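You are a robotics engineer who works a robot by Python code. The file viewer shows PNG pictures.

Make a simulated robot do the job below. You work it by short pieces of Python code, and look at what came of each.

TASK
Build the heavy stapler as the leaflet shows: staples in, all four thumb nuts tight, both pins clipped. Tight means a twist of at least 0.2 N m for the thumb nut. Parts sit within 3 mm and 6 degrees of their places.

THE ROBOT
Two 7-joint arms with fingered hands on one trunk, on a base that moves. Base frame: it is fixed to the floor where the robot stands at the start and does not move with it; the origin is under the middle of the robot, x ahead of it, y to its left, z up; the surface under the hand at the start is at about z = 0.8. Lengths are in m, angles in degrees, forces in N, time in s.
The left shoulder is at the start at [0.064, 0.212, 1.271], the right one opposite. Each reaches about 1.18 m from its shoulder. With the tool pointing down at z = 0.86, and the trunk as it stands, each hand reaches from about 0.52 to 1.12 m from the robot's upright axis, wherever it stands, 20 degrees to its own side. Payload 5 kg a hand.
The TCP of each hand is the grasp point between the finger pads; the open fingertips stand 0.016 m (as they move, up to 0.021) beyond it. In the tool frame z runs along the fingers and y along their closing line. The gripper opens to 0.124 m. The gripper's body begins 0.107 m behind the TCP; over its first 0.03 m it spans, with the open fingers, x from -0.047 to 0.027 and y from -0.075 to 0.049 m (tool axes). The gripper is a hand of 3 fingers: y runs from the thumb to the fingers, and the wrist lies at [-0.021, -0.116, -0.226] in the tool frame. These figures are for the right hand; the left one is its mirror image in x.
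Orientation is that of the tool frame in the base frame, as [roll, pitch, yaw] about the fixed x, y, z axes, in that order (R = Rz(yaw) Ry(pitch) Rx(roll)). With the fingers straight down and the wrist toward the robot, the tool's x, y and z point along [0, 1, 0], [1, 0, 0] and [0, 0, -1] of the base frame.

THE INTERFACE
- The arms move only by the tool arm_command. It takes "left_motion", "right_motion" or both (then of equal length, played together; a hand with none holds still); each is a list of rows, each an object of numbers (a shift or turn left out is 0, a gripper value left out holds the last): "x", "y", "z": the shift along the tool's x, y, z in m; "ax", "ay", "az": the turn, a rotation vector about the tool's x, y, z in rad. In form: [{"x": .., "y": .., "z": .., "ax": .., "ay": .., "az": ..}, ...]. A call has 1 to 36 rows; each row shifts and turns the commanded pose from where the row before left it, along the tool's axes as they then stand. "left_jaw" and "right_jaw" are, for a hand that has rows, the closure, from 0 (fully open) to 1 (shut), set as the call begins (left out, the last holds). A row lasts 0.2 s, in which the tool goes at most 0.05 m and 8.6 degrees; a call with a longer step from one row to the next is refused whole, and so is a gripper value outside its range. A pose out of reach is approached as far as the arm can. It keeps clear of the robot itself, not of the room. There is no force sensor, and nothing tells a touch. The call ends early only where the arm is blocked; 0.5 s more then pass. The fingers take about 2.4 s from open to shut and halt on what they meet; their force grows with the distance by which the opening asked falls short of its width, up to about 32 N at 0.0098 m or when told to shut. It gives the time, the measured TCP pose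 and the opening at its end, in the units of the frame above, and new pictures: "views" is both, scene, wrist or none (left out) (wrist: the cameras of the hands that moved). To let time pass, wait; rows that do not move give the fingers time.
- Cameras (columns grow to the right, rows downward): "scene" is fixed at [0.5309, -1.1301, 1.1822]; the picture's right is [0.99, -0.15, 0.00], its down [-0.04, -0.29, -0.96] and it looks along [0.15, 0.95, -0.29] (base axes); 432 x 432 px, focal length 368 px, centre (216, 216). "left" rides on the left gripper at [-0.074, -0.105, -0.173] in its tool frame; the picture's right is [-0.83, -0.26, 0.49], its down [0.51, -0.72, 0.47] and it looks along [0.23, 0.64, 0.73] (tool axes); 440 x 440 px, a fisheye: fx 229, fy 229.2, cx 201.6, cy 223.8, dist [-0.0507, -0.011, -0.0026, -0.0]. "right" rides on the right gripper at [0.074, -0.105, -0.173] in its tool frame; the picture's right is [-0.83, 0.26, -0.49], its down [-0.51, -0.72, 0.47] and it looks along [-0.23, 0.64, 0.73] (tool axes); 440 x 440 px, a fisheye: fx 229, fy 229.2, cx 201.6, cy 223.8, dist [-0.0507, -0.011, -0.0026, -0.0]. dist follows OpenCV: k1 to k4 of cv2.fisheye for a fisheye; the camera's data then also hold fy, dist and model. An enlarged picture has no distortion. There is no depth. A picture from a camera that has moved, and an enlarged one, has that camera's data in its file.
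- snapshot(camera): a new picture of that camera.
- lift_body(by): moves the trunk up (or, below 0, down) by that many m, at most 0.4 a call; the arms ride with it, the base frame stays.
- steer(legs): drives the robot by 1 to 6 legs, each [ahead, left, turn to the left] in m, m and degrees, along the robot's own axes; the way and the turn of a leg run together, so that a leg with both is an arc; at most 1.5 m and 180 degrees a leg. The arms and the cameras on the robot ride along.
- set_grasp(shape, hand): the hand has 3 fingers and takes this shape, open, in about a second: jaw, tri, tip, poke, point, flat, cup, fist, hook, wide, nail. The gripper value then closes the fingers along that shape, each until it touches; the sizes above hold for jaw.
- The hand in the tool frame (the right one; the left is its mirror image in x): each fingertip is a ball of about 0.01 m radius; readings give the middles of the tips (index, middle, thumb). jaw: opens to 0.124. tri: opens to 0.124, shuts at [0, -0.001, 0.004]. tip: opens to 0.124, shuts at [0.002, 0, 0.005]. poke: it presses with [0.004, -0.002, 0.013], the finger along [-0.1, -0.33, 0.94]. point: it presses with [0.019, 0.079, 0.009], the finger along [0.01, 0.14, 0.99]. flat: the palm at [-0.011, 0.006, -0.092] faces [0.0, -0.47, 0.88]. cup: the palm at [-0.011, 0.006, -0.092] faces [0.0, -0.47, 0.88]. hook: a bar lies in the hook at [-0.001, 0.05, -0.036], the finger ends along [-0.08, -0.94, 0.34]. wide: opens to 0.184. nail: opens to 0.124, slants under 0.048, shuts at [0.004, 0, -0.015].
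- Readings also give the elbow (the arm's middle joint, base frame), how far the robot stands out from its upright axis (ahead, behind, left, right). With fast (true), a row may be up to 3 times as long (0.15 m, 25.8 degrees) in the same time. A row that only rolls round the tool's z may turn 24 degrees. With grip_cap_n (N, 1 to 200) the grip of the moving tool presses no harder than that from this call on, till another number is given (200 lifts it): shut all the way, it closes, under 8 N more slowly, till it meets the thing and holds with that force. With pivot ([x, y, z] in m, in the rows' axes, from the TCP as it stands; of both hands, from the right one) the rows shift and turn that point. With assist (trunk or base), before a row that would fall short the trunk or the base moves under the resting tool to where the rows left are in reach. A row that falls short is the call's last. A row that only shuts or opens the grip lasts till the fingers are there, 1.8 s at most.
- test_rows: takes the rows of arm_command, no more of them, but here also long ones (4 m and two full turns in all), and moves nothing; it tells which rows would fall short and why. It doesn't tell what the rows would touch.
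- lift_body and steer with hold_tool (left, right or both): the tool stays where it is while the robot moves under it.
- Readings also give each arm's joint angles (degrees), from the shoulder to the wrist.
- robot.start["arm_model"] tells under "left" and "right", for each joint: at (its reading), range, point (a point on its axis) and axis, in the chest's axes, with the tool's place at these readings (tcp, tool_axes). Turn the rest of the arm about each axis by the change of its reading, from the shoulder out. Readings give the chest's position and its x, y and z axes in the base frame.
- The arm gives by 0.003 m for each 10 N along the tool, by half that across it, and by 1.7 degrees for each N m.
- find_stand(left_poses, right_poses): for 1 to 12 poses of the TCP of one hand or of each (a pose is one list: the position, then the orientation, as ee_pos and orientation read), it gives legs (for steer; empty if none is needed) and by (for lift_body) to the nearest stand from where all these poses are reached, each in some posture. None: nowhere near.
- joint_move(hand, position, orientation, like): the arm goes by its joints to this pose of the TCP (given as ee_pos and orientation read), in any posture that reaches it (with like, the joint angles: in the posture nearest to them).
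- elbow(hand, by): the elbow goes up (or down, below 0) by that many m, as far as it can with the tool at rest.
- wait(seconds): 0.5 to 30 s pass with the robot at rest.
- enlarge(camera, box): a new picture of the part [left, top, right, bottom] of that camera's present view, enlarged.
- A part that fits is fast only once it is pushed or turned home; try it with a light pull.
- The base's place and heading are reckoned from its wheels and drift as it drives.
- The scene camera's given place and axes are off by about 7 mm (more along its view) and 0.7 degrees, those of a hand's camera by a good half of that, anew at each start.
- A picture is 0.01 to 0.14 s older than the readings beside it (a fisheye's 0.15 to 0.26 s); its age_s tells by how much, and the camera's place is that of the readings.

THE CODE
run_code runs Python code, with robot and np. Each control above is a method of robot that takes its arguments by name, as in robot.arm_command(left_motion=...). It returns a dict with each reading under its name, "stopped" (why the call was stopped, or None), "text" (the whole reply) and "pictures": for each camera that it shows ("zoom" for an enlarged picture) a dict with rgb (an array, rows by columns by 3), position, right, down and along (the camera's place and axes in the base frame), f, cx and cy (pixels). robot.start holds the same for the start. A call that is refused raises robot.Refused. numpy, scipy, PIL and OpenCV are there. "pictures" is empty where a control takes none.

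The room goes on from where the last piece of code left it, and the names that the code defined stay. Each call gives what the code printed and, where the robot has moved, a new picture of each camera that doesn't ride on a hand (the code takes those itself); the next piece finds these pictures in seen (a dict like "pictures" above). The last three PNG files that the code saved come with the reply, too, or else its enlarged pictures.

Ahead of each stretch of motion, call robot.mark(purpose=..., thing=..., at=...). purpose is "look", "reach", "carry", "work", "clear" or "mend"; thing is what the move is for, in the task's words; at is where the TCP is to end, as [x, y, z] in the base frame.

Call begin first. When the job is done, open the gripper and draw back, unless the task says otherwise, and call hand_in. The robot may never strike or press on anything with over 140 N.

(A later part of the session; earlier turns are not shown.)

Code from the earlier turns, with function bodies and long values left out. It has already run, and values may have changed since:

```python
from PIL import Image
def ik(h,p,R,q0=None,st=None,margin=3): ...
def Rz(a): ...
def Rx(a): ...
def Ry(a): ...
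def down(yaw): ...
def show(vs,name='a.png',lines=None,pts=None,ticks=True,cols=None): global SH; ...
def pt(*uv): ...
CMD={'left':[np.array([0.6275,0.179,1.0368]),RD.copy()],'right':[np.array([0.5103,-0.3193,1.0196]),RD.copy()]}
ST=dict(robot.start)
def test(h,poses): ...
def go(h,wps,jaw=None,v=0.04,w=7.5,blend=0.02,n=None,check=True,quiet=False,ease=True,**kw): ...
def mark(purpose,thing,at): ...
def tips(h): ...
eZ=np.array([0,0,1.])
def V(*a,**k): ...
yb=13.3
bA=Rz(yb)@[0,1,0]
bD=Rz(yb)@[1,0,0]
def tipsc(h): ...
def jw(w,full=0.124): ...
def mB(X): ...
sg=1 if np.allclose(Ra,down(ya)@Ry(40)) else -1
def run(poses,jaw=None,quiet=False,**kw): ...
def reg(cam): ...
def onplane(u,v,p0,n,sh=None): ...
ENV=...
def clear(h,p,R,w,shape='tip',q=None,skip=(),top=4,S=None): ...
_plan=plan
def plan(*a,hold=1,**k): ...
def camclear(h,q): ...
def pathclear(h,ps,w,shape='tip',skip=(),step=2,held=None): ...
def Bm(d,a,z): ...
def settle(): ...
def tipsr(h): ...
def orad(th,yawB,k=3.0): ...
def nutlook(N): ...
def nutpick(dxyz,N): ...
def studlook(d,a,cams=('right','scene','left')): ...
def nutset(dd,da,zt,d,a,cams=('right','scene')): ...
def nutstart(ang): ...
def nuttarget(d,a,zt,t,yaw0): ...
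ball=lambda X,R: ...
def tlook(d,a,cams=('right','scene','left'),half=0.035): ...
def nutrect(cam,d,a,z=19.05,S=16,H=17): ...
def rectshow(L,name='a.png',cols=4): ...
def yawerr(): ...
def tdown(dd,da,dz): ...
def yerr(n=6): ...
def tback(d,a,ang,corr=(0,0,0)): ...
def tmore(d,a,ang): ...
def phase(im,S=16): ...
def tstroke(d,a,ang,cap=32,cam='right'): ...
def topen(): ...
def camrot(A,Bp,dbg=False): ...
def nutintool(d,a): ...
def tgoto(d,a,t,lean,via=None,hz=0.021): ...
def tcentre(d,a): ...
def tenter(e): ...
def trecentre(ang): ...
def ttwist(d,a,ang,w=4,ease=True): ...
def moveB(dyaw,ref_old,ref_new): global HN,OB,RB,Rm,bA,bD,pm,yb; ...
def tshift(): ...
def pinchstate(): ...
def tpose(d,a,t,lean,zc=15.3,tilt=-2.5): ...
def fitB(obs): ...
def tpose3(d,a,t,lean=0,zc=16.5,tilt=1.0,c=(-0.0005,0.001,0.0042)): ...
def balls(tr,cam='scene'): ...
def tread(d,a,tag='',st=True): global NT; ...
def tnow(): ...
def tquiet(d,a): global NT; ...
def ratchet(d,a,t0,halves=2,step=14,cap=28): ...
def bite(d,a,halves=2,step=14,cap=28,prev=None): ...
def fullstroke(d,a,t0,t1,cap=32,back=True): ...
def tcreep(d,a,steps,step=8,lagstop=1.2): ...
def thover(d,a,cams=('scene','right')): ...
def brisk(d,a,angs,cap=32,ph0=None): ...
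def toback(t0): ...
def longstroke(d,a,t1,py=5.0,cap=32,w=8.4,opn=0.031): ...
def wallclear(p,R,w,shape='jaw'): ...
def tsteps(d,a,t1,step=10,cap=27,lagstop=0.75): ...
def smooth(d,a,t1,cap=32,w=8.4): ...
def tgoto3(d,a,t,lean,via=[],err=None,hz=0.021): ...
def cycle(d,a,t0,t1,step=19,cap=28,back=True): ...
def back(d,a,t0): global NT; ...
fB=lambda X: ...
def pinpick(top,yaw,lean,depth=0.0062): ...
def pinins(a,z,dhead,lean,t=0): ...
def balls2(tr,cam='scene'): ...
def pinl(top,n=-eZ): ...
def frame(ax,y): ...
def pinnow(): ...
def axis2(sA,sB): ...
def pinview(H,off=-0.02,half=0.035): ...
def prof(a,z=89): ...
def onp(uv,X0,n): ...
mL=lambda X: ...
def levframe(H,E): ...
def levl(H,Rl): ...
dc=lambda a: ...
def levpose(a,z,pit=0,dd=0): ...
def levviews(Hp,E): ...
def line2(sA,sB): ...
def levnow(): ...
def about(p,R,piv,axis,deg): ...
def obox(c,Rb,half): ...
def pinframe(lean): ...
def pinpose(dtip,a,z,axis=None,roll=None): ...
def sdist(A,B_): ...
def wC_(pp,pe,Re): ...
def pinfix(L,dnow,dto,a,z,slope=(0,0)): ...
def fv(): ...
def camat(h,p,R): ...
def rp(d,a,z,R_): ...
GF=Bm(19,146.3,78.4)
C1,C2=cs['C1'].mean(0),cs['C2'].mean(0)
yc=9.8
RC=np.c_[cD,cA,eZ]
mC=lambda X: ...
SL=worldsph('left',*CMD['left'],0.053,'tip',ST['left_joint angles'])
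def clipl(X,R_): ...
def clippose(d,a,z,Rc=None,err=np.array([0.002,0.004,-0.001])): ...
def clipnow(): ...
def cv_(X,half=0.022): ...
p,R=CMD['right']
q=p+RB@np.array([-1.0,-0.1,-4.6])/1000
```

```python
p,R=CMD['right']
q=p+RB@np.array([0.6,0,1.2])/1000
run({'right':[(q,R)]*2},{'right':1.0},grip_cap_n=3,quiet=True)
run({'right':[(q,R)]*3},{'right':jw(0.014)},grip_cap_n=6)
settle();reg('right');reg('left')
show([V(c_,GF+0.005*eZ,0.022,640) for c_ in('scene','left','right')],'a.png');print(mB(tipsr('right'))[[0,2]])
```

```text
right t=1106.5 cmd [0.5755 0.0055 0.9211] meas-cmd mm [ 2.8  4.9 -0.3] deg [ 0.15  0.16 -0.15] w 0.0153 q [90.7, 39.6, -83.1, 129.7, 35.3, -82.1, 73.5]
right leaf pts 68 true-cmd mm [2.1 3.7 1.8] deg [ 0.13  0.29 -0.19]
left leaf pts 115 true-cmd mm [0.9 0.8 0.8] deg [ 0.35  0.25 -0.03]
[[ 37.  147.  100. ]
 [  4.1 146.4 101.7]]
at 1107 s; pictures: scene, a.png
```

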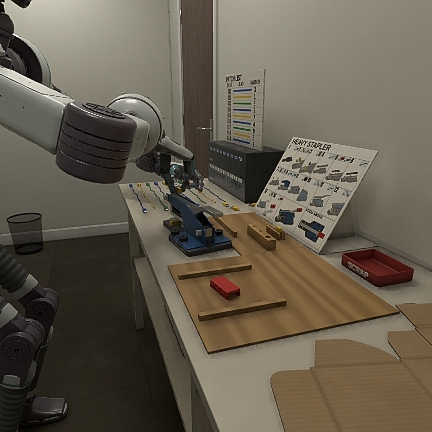

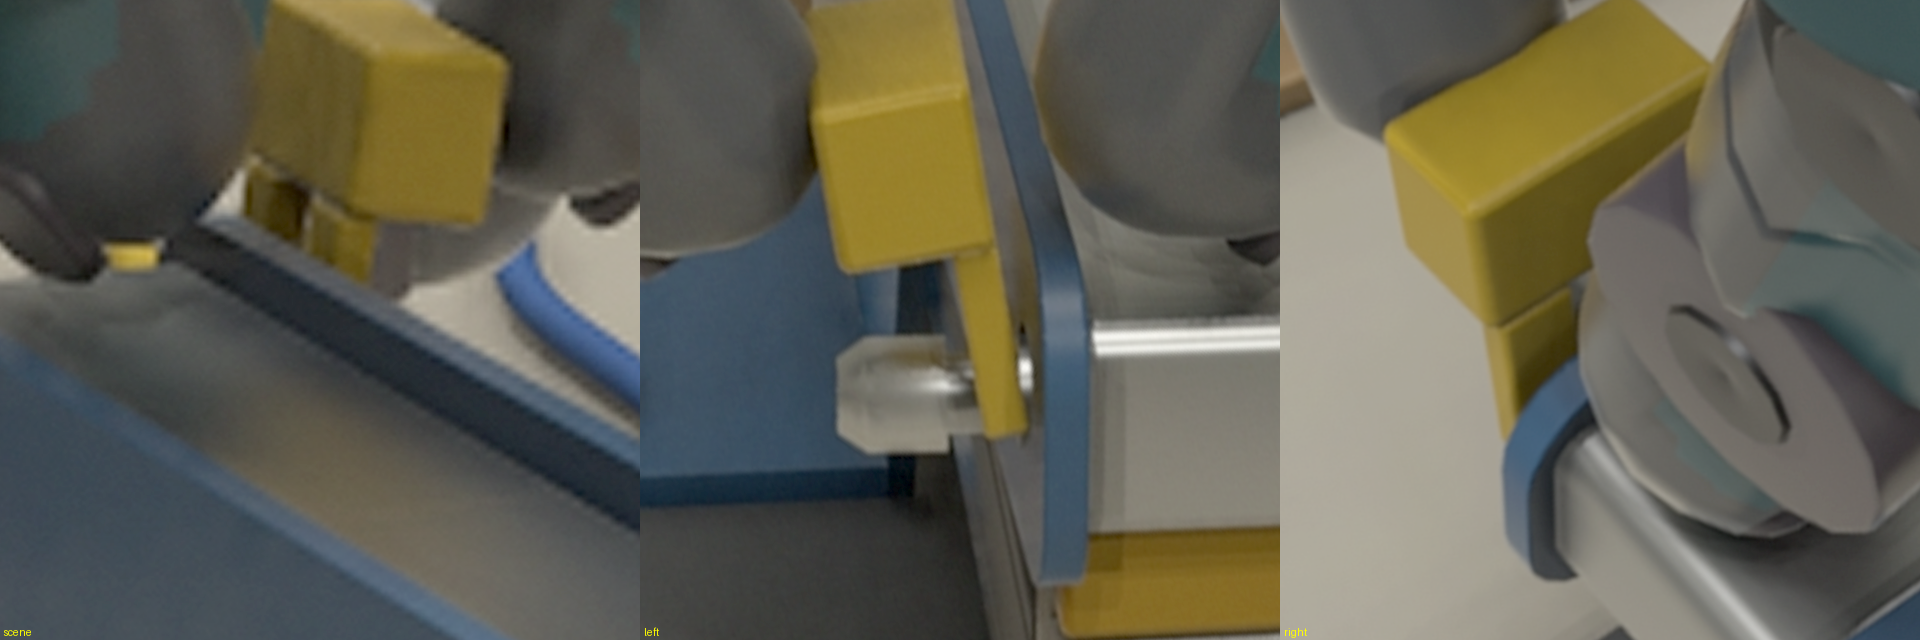

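```python
p,R=CMD['right']
q=p+RB@np.array([0.2,0,9.3])/1000
mark('work','clip',p-0.001*eZ)
ps=[(p,R)]+plan('right',[(q,R)],0.003,7.5,0.01,None)
run({'right':ps},{'right':jw(0.008)},grip_cap_n=6)
settle();reg('right');reg('left')
show([V(c_,GF+0.012*eZ,0.025,640) for c_ in('scene','left','right')],'a.png');print(mB(tipsr('right'))[[0,2]])
```

```text
right t=1109.2 cmd [0.5756 0.0056 0.9304] meas-cmd mm [2.4 4.1 1.3] deg [ 0.15  0.16 -0.15] w 0.0135 q [91.2, 39.5, -82.4, 130.1, 36.3, -82.8, 73.3]
right leaf pts 65 true-cmd mm [2.  3.5 1.7] deg [ 0.11  0.29 -0.17]
left leaf pts 115 true-cmd mm [0.9 0.8 0.7] deg [ 0.35  0.26 -0.03]
[[ 33.4 147.  110.3]
 [  7.3 146.6 110.7]]
at 1110 s; pictures: scene, a.png
```

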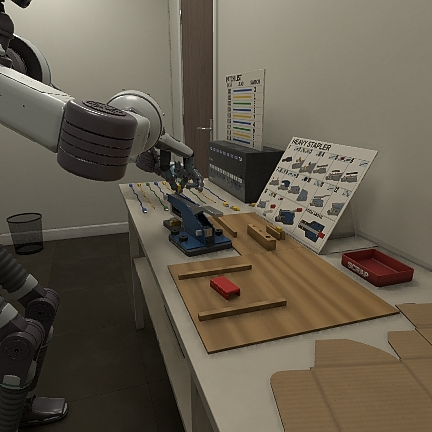

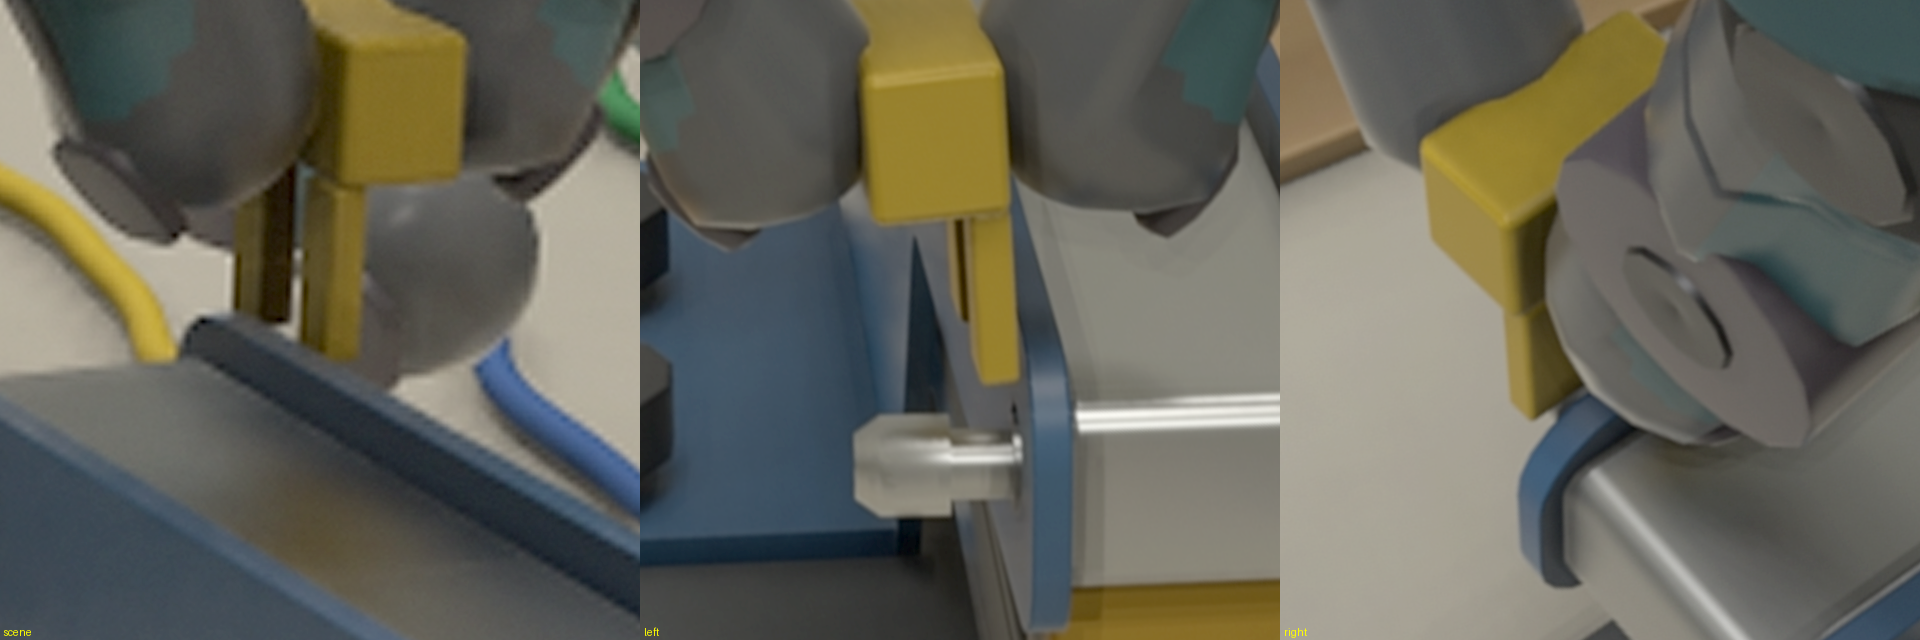

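```python
p,R=CMD['right']
q=p+RB@np.array([-0.2,0,-9.0])/1000
mark('mend','clip',q)
go('right',[(q,R)],v=0.002,jaw=jw(0.008),grip_cap_n=6,quiet=True)
settle();reg('right');reg('left')
show([V(c_,GF+0.008*eZ,0.022,640) for c_ in('scene','left','right')],'a.png');print(mB(tipsr('right'))[[0,2]])
```

```text
right leaf pts 67 true-cmd mm [3.  4.7 1.2] deg [ 0.14  0.19 -0.14]
left leaf pts 115 true-cmd mm [0.9 0.8 0.8] deg [ 0.35  0.25 -0.03]
[[ 33.9 147.7 101. ]
 [ 10.1 147.8 101. ]]
at 1112 s; pictures: scene, a.png
```

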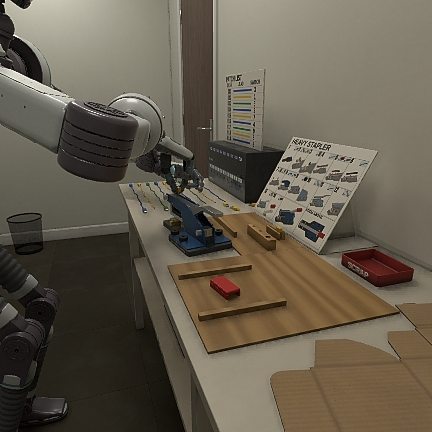

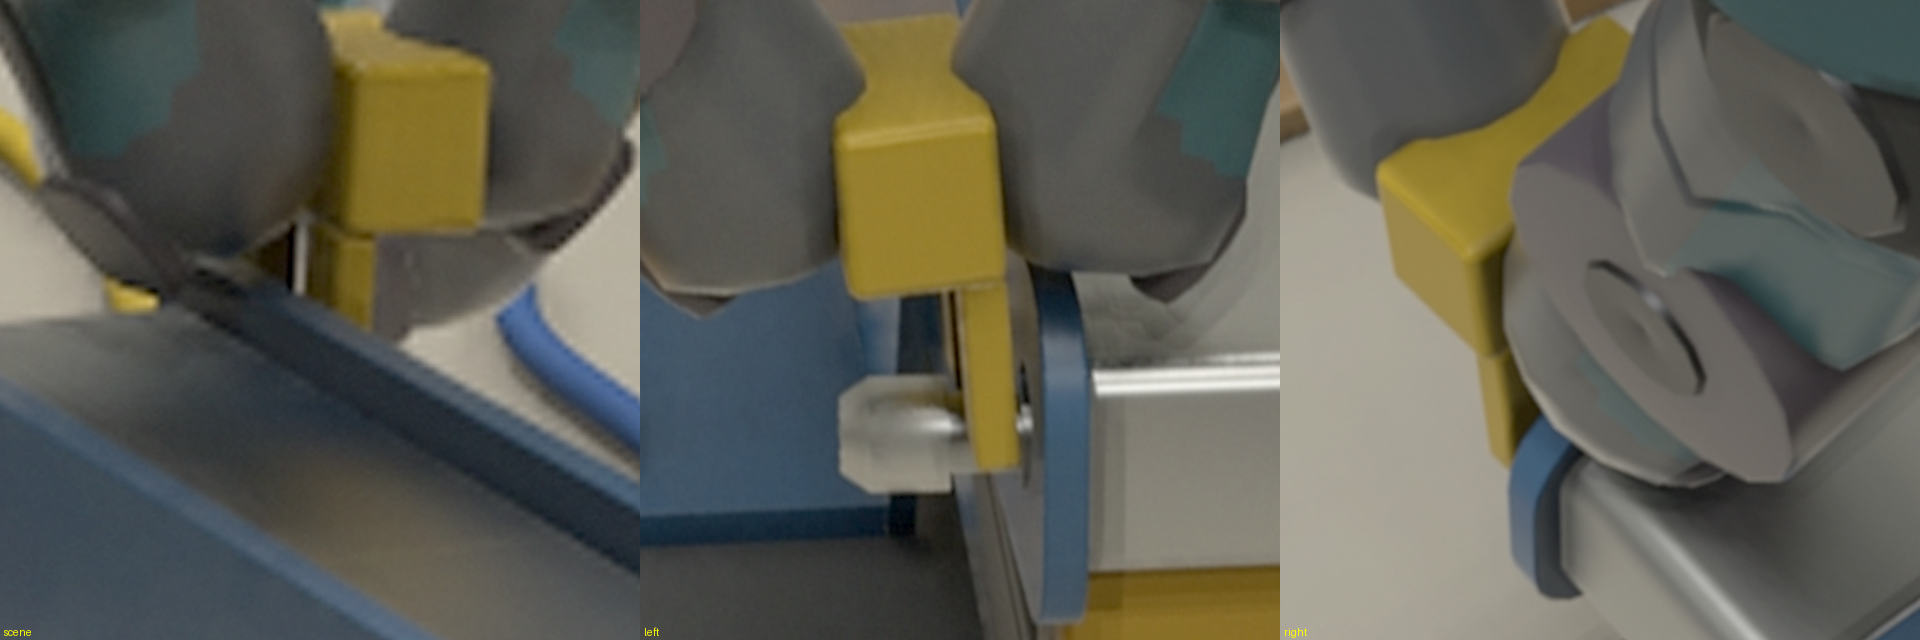

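```python
p,R=CMD['right']
q0=p+RB@np.array([-0.3,-1.0,-0.3])/1000;q1=q0+RB@np.array([-1.6,0,0.5])/1000;q2=q1+0.0062*eZ
run({'right':[(q0,R)]*2},{'right':jw(0.008)},grip_cap_n=6,quiet=True)
ps=[(q0,R),(q1,R),(q1,R)]+_plan('right',[(q2,R)],0.0025,7.5,0.01,None,start=(q1,R))+[(q2,R)]
run({'right':ps},{'right':jw(0.0135)},grip_cap_n=6)
settle();reg('right');reg('left')
show([V(c_,GF+0.012*eZ,0.025,640) for c_ in('scene','left','right')],'a.png');print(mB(tipsr('right'))[[0,2]])
```

```text
right t=1114.9 cmd [0.574  0.004  0.9278] meas-cmd mm [2.1 4.6 0.8] deg [ 0.15  0.16 -0.15] w 0.0117 q [91.7, 39.8, -83.0, 130.4, 36.2, -82.5, 73.7]
right leaf pts 66 true-cmd mm [2.6 3.9 0.8] deg [ 0.14  0.22 -0.2 ]
left leaf pts 115 true-cmd mm [0.9 0.8 0.8] deg [ 0.35  0.25 -0.03]
[[ 36.1 146.  104.5]
 [  2.  145.7 106.5]]
at 1115 s; pictures: scene, a.png
```

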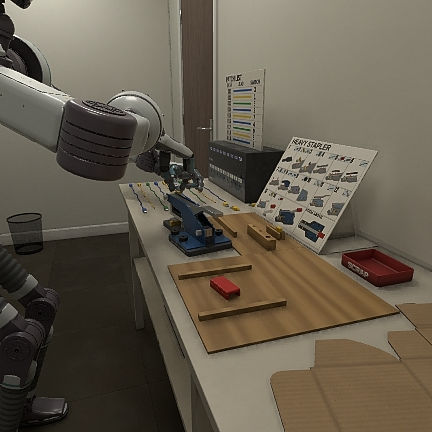

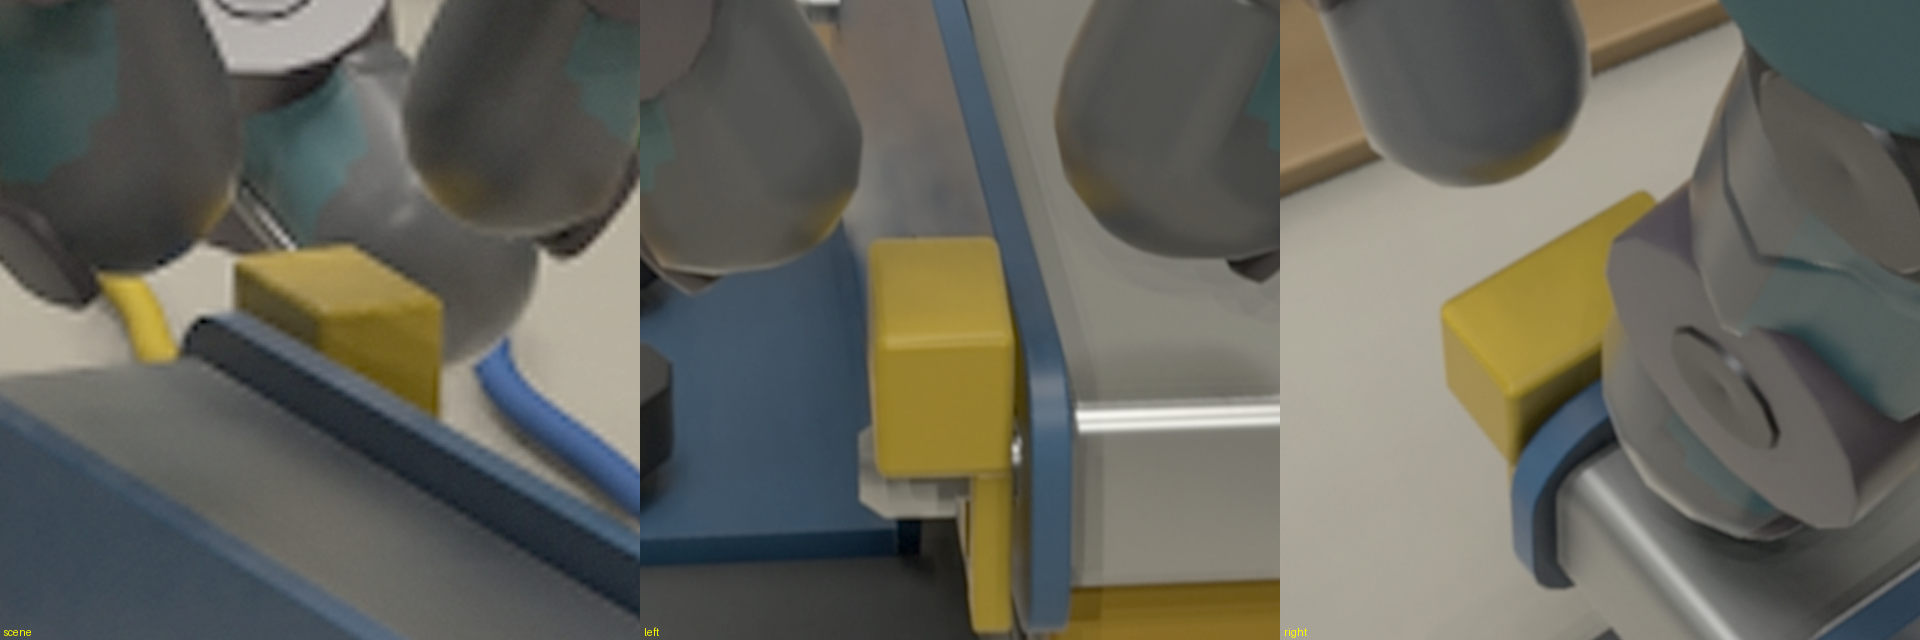

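```python
Q={'nf top':pt((1008,338),(1510,395),(237,267)),'ff top':pt((878,338),(1444,308),(350,248)),'fr top':pt((872,241),(1644,193),(441,298))}
for k,(x,r) in Q.items(): print(k,mB(x),r)
af=mB(Q['nf top'][0])[1]
print('head bottom',mB(onplane(940,476,Bm(0,af+0.3,0),bA)),'leg tip',mB(onplane(992,632,Bm(0,af-0.9,0),bA)))
vs=[V('left',GF+0.002*eZ,0.018,900),V('right',GF+0.008*eZ,0.018,900)];show(vs,'a.png')
```

```text
nf top [ 16.3 156.7  93. ] [0.0004, 0.0002, 0.0003]
ff top [ 25.8 156.3  93.4] [0.0003, 0.0002, 0.0001]
fr top [ 25.2 137.3  93.5] [0.0001, 0.0003, 0.0002]
head bottom [ 21.5 157.   82.2] leg tip [ 17.3 155.8  67.8]
at 1115 s; pictures: a.png
```

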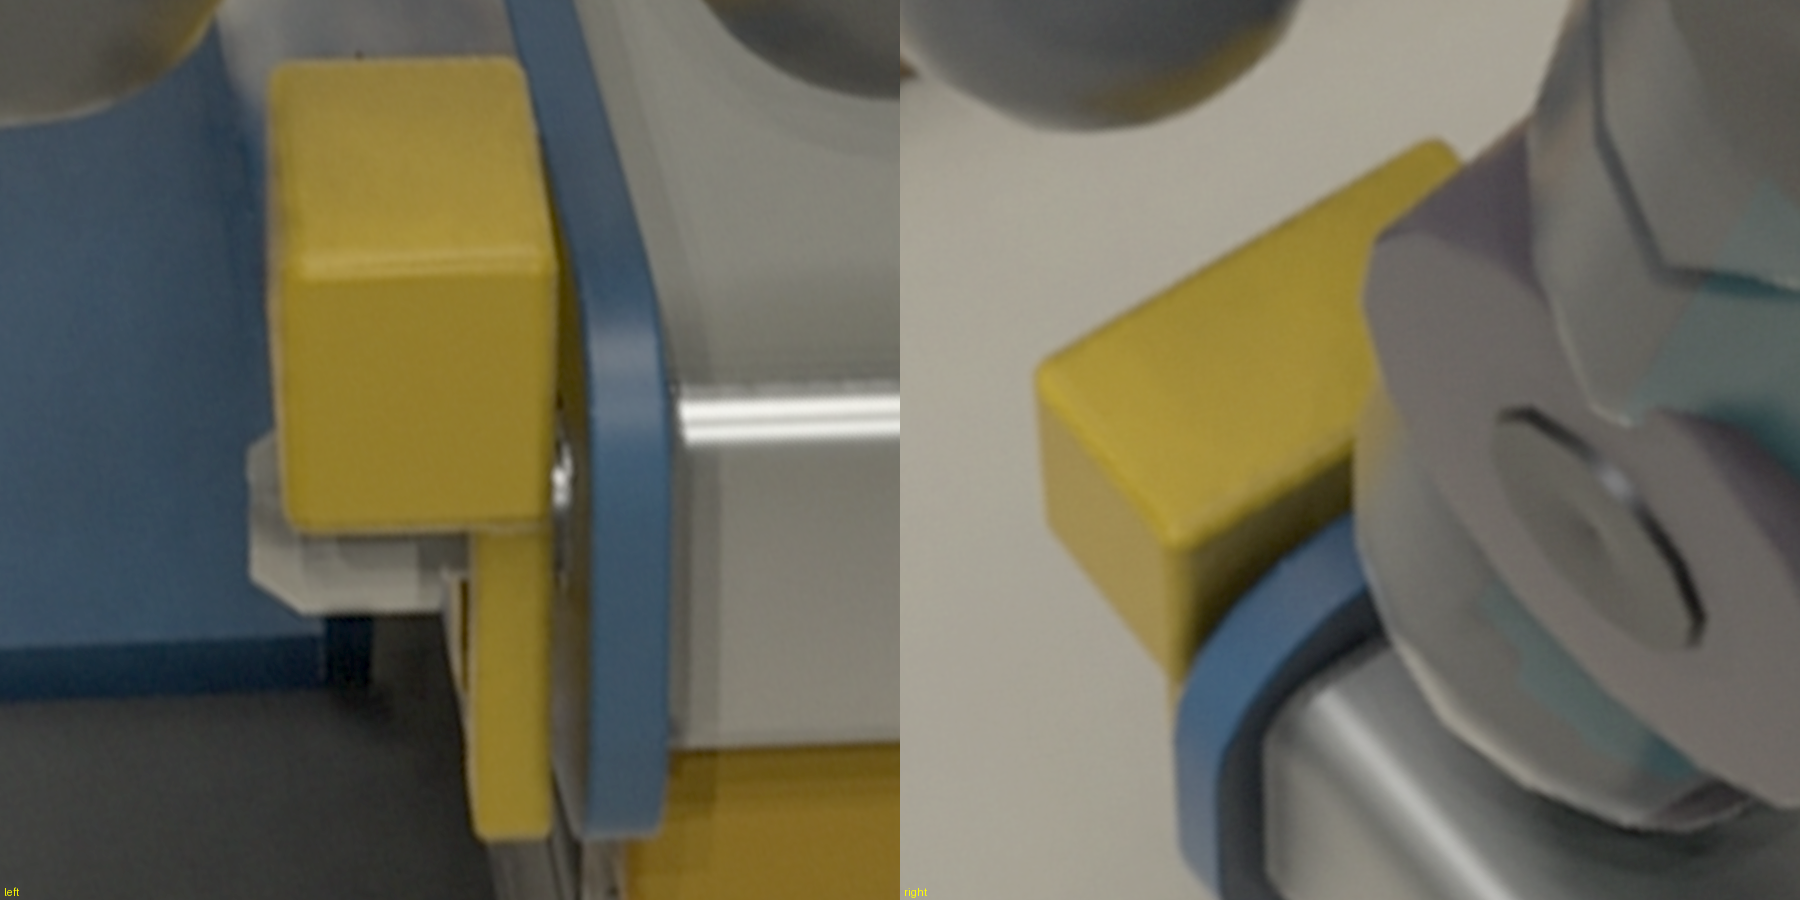

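```python
p,R=CMD['right']
q1=p+RB@np.array([4,0.5,4.5])/1000;q2=p+RB@np.array([21.0,1.0,4.5])/1000;q3=q2-0.0058*eZ
mark('work','clip',q3)
go('right',[(q1,R),(q2,R),(q3,R,0.0015)],v=0.008,blend=0.002,jaw=jw(0.0135),grip_cap_n=6)
settle();reg('right');reg('left')
show([V(c_,GF+0.012*eZ,0.025,640) for c_ in('scene','left','right')],'a.png');print(mB(tipsr('right'))[[0,2]])
```

```text
right t=1117.4 cmd [0.5934 0.0122 0.9265] meas-cmd mm [3.  3.9 2.6] deg [ 0.15  0.16 -0.05] w 0.0115 q [91.9, 38.4, -82.3, 127.4, 36.9, -81.6, 72.3]
right leaf pts 60 true-cmd mm [2.4 4.1 2. ] deg [ 0.14  0.27 -0.21]
left leaf pts 115 true-cmd mm [0.8 0.8 0.7] deg [ 0.36  0.25 -0.03]
[[ 56.9 147.2 104.3]
 [ 22.8 147.6 105.6]]
at 1118 s; pictures: scene, a.png
```

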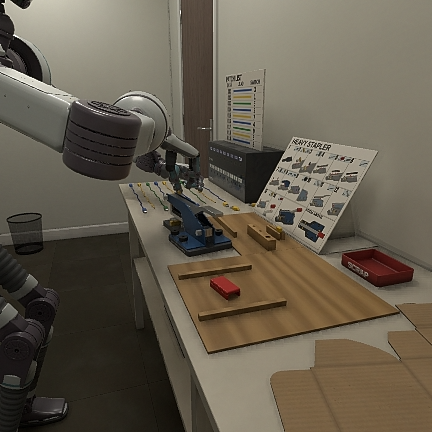

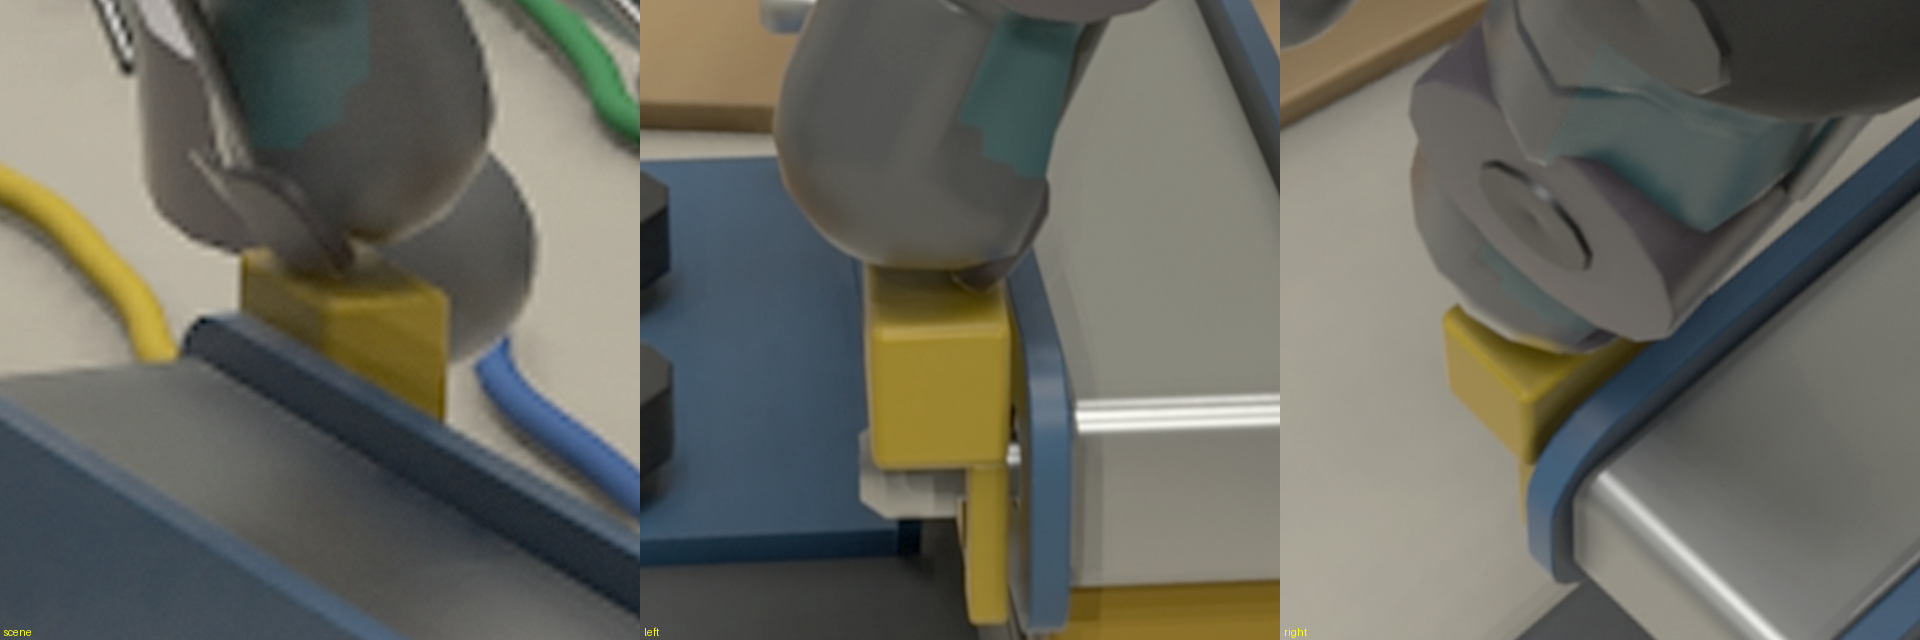

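```python
ENV['clipF']=obox(Bm(21,146.3,81),RB,[.0052,.0102,.013])
mC2=lambda X:((np.asarray(X)-C2)@RC*1000).round(1)
Rg2=down(yc+90)@Ry(sg*5)@Rx(-5.5);TM=np.array([0.0013,-0.0005,0.0041])
g2=C2+RC@np.array([0.5,0,-2.1])/1000-Rg2@TM
hov=g2+0.018*eZ-np.array([0.002,0.003,-0.001])
p,R=CMD['right']
wR=[(p+0.012*eZ,R,0.004),(p+0.04*eZ+0.03*bD-0.02*bA,down(30)),(hov+np.array([-0.05,0.02,0.07]),down(85)@Ry(sg*8)),(hov+0.02*eZ,Rg2),(hov,Rg2,0.012)]
psR=plan('right',wR,0.04,7.5,0.03,None);SRs=pathclear('right',psR,0.032,step=1,skip=('clipF',));print(test('right',psR+[(g2,Rg2)]),min(sdist(S,SL) for S in SRs))
# placing pose
CLP2=(Rg2.T@(C2+RC@np.array([-3.9,0,-25.5])/1000-g2),Rg2.T@RC)
for tilt,z in ((12,45),(12,29)):
    Rc=Rz(yb+0.6)@Ry(tilt);R_=Rc@CLP2[1].T;p_=Bm(18.8+(z-35)*0.21,-90,z)-R_@CLP2[0]
    q,e,a=ik('right',p_,R_,[95,50,-85,90,100,-60,-70]);print(np.round(q),round(e,1),camclear('right',q),clear('right',p_,R_,0.017,'tip',q=q,top=5))
```

```text
right 19 rows; ik err 0.0 end q [ 90.  31. -64.  55. 108. -78. -87.] cam 16 [('plateB', (6.2, 0)), ('lever', (8.0, 0)), ('pinF', (8.7, 0)), ('clip2', (12.7, 17))]
True 120.75293637681676
[ 93.  48. -78.  85. 119. -81. -78.] 0.0 6 [(8.2, 'plateB'), (9.2, 'lever'), (14.8, 'pinR'), (18.3, 'mag'), (20.0, 'cover')]
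[ 91.  48. -78.  85. 119. -80. -79.] 0.0 7 [(2.3, 'pinR'), (2.4, 'plateB'), (5.2, 'lever'), (7.3, 'mag'), (7.8, 'cover')]
at 1118 s; pictures: scene
```

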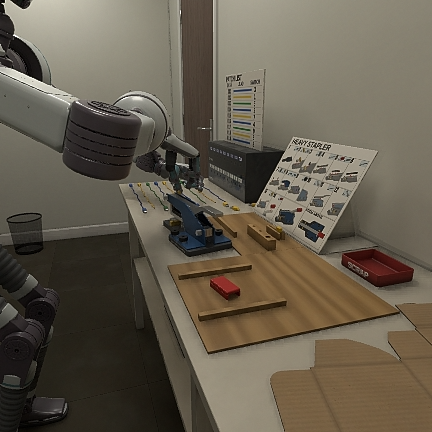

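```python
import inspect
mark('clear','front clip',wR[0][0])
go('right',[wR[0]],quiet=True)
mark('reach','rear clip',hov)
go('right',wR[1:],jaw=jw(0.032),grip_cap_n=6)
settle();reg('right');reg('left')
print(ST['right_gripper_width'],ST['right_fingertips'])
vs=[V(c_,C2,0.035,640) for c_ in('scene','left','right')]
vs+=[V(c_,Bm(-19,147.5,82),0.03,640) for c_ in('scene','left')]+[V('left',Bm(18,-90,35),0.025,640)]
show(vs,'a.png',pts=tipsr('right')[[0,2]])
```

```text
right t=1122.7 cmd [ 0.8563 -0.1804  0.8604] meas-cmd mm [ 0.9  4.9 -2. ] deg [ 0.26  0.25 -0.07] w 0.0294 q [93.1, 32.1, -72.8, 55.0, 115.0, -74.5, -88.8]
right leaf pts 40 true-cmd mm [ 1.   4.8 -0.7] deg [ 0.35  0.08 -0.09]
left leaf pts 107 true-cmd mm [0.9 0.9 0.9] deg [ 0.35  0.25 -0.04]
0.0294 [[0.0018, 0.026, 0.0057], [-0.0131, -0.0036, -0.057], [-0.0004, -0.0269, 0.0039]]
at 1123 s; pictures: scene, a.png
```

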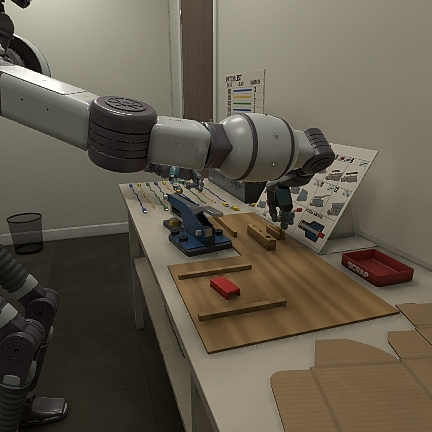

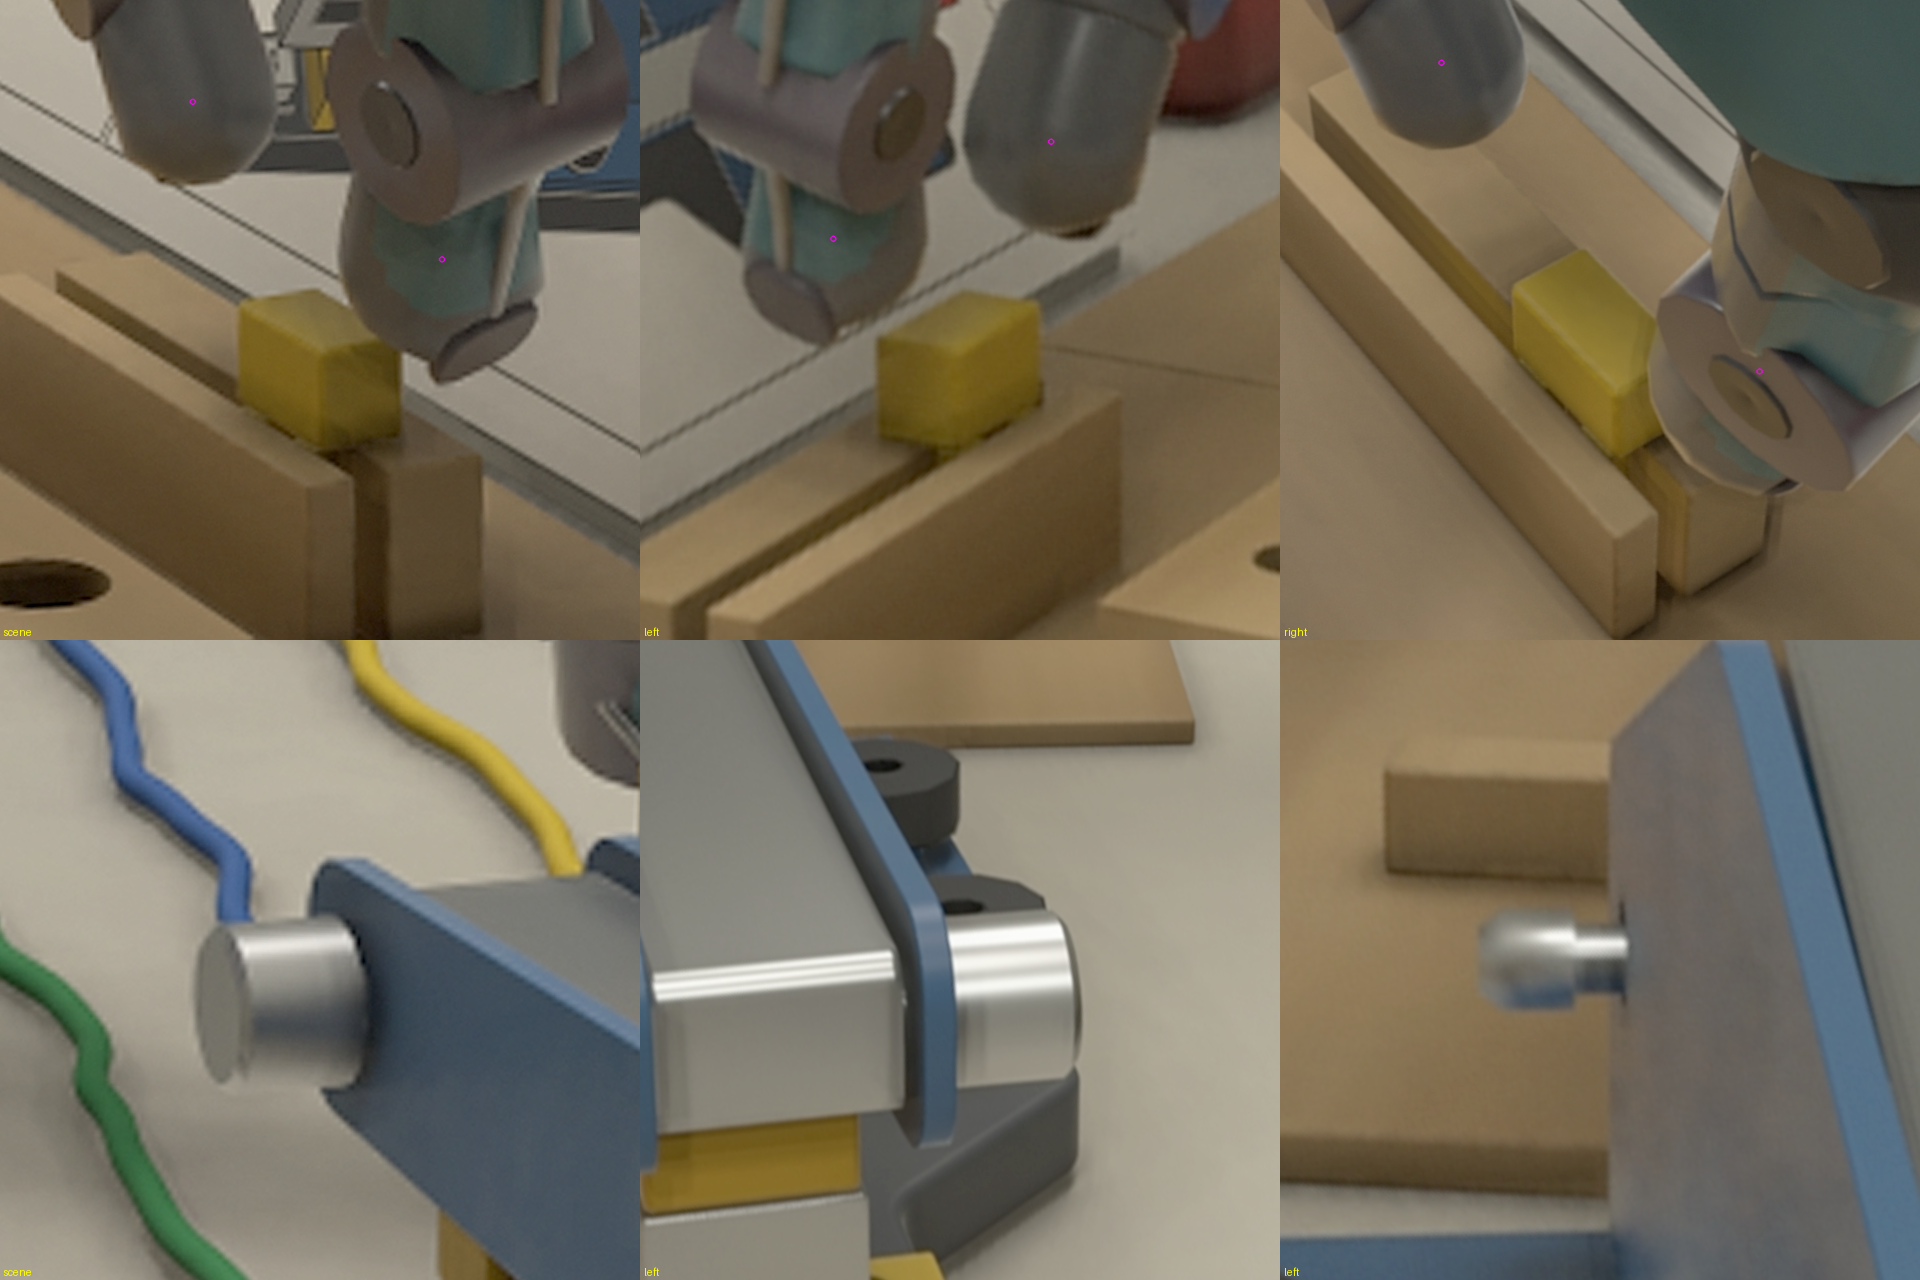

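```python
def clipbox(C,RCx):
    f=lambda pts:np.array([C+RCx@np.array(p_)/1000 for p_ in pts])
    top=[(-5.15,-10.15,0),(5.15,-10.15,0),(5.15,10.15,0),(-5.15,10.15,0),(-5.15,-10.15,0)]
    return [f(top),f([(x,y,-11.8) for x,y,z in top])]
vs=[V(c_,C2-[0,0,0.004],0.02,640) for c_ in('scene','left','right')]
vs+=[V('left',Bm(19,147.5,82),0.025,640),V('scene',Bm(19,147.5,88),0.03,640),V('scene',Bm(-18,-89,35),0.03,640)]
show(vs,'a.png',lines=clipbox(C2,RC))
print(((tipsr('right')[[0,2]]-C2)@RC*1000).round(1), ((tips('right')[[0,2]]-C2)@RC*1000).round(1))
```

```text
[[ -0.7  28.5  17.2]
 [  1.7 -24.3  13.8]] [[ -1.   28.5  16.2]
 [  1.4 -24.3  12.9]]
at 1123 s; pictures: a.png
```

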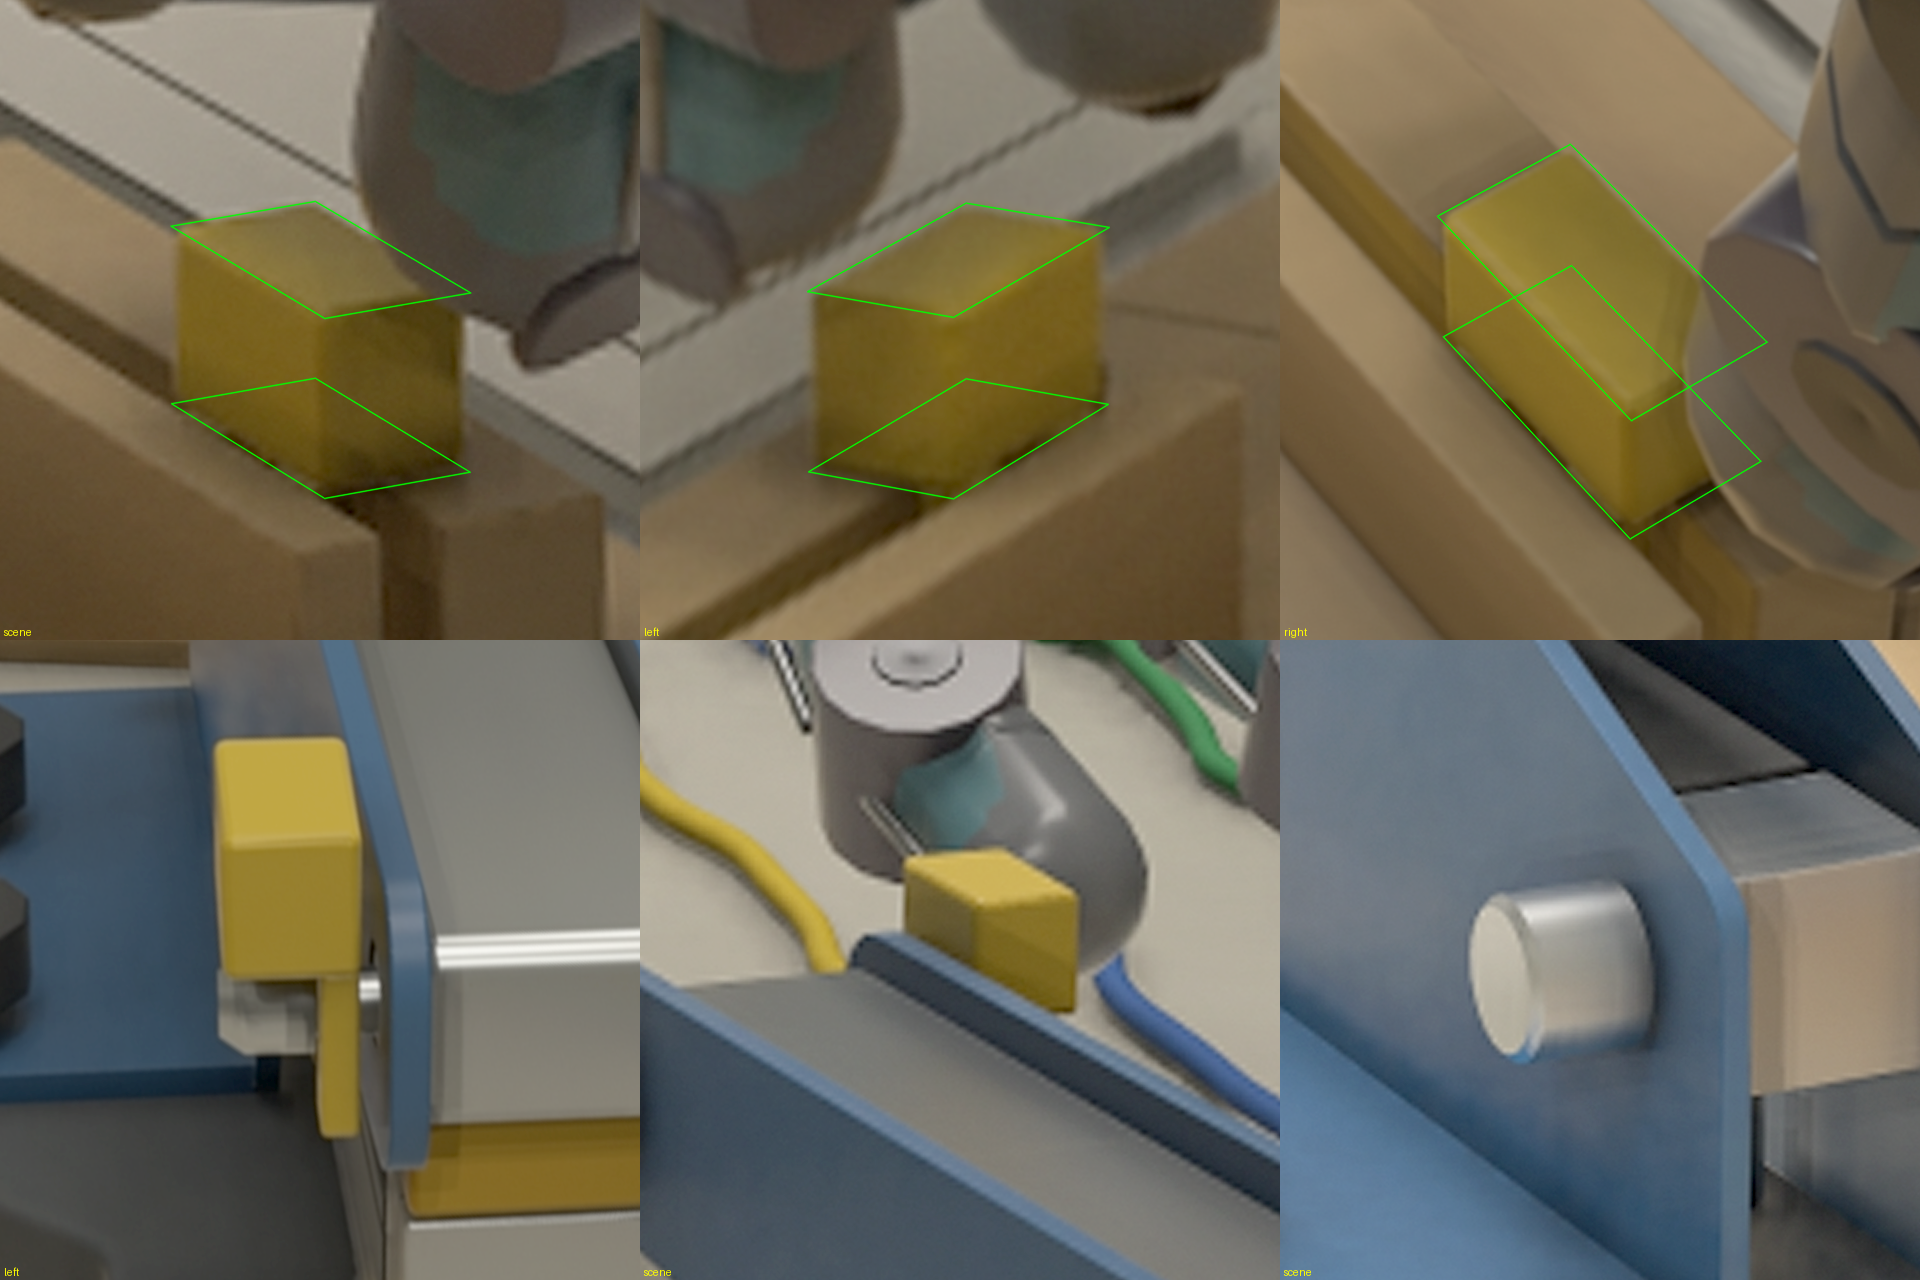

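```python
p,R=CMD['right']
mid=tipsc('right')[[0,2]].mean(0)
p2,R2=about(p,R,mid,[0,0,1.],-3)
p2=p2+RC@np.array([0.0005,-0.0020,-0.0178])
mark('reach','rear clip',p2)
go('right',[(p2,R2,0.004)])
settle();reg('right')
print(((tipsr('right')[[0,2]]-C2)@RC*1000).round(1), ((tips('right')[[0,2]]-C2)@RC*1000).round(1))
vs=[V(c_,C2-[0,0,0.004],0.035,640) for c_ in('scene','left','right')]
show(vs,'a.png',pts=tipsr('right')[[0,2]])
```

```text
right t=1124.6 cmd [ 0.8572 -0.1823  0.8426] meas-cmd mm [ 1.3  5.3 -0.9] deg [0.16 0.32 0.12] w 0.0294 q [92.4, 32.7, -74.0, 55.4, 115.4, -71.3, -87.5]
right leaf pts 38 true-cmd mm [ 1.   4.3 -0.4] deg [0.29 0.21 0.01]
[[  1.1  26.   -0.2]
 [  0.8 -26.8  -3.6]] [[  1.4  27.1  -0.8]
 [  1.2 -25.8  -4.1]]
at 1125 s; pictures: scene, a.png
```

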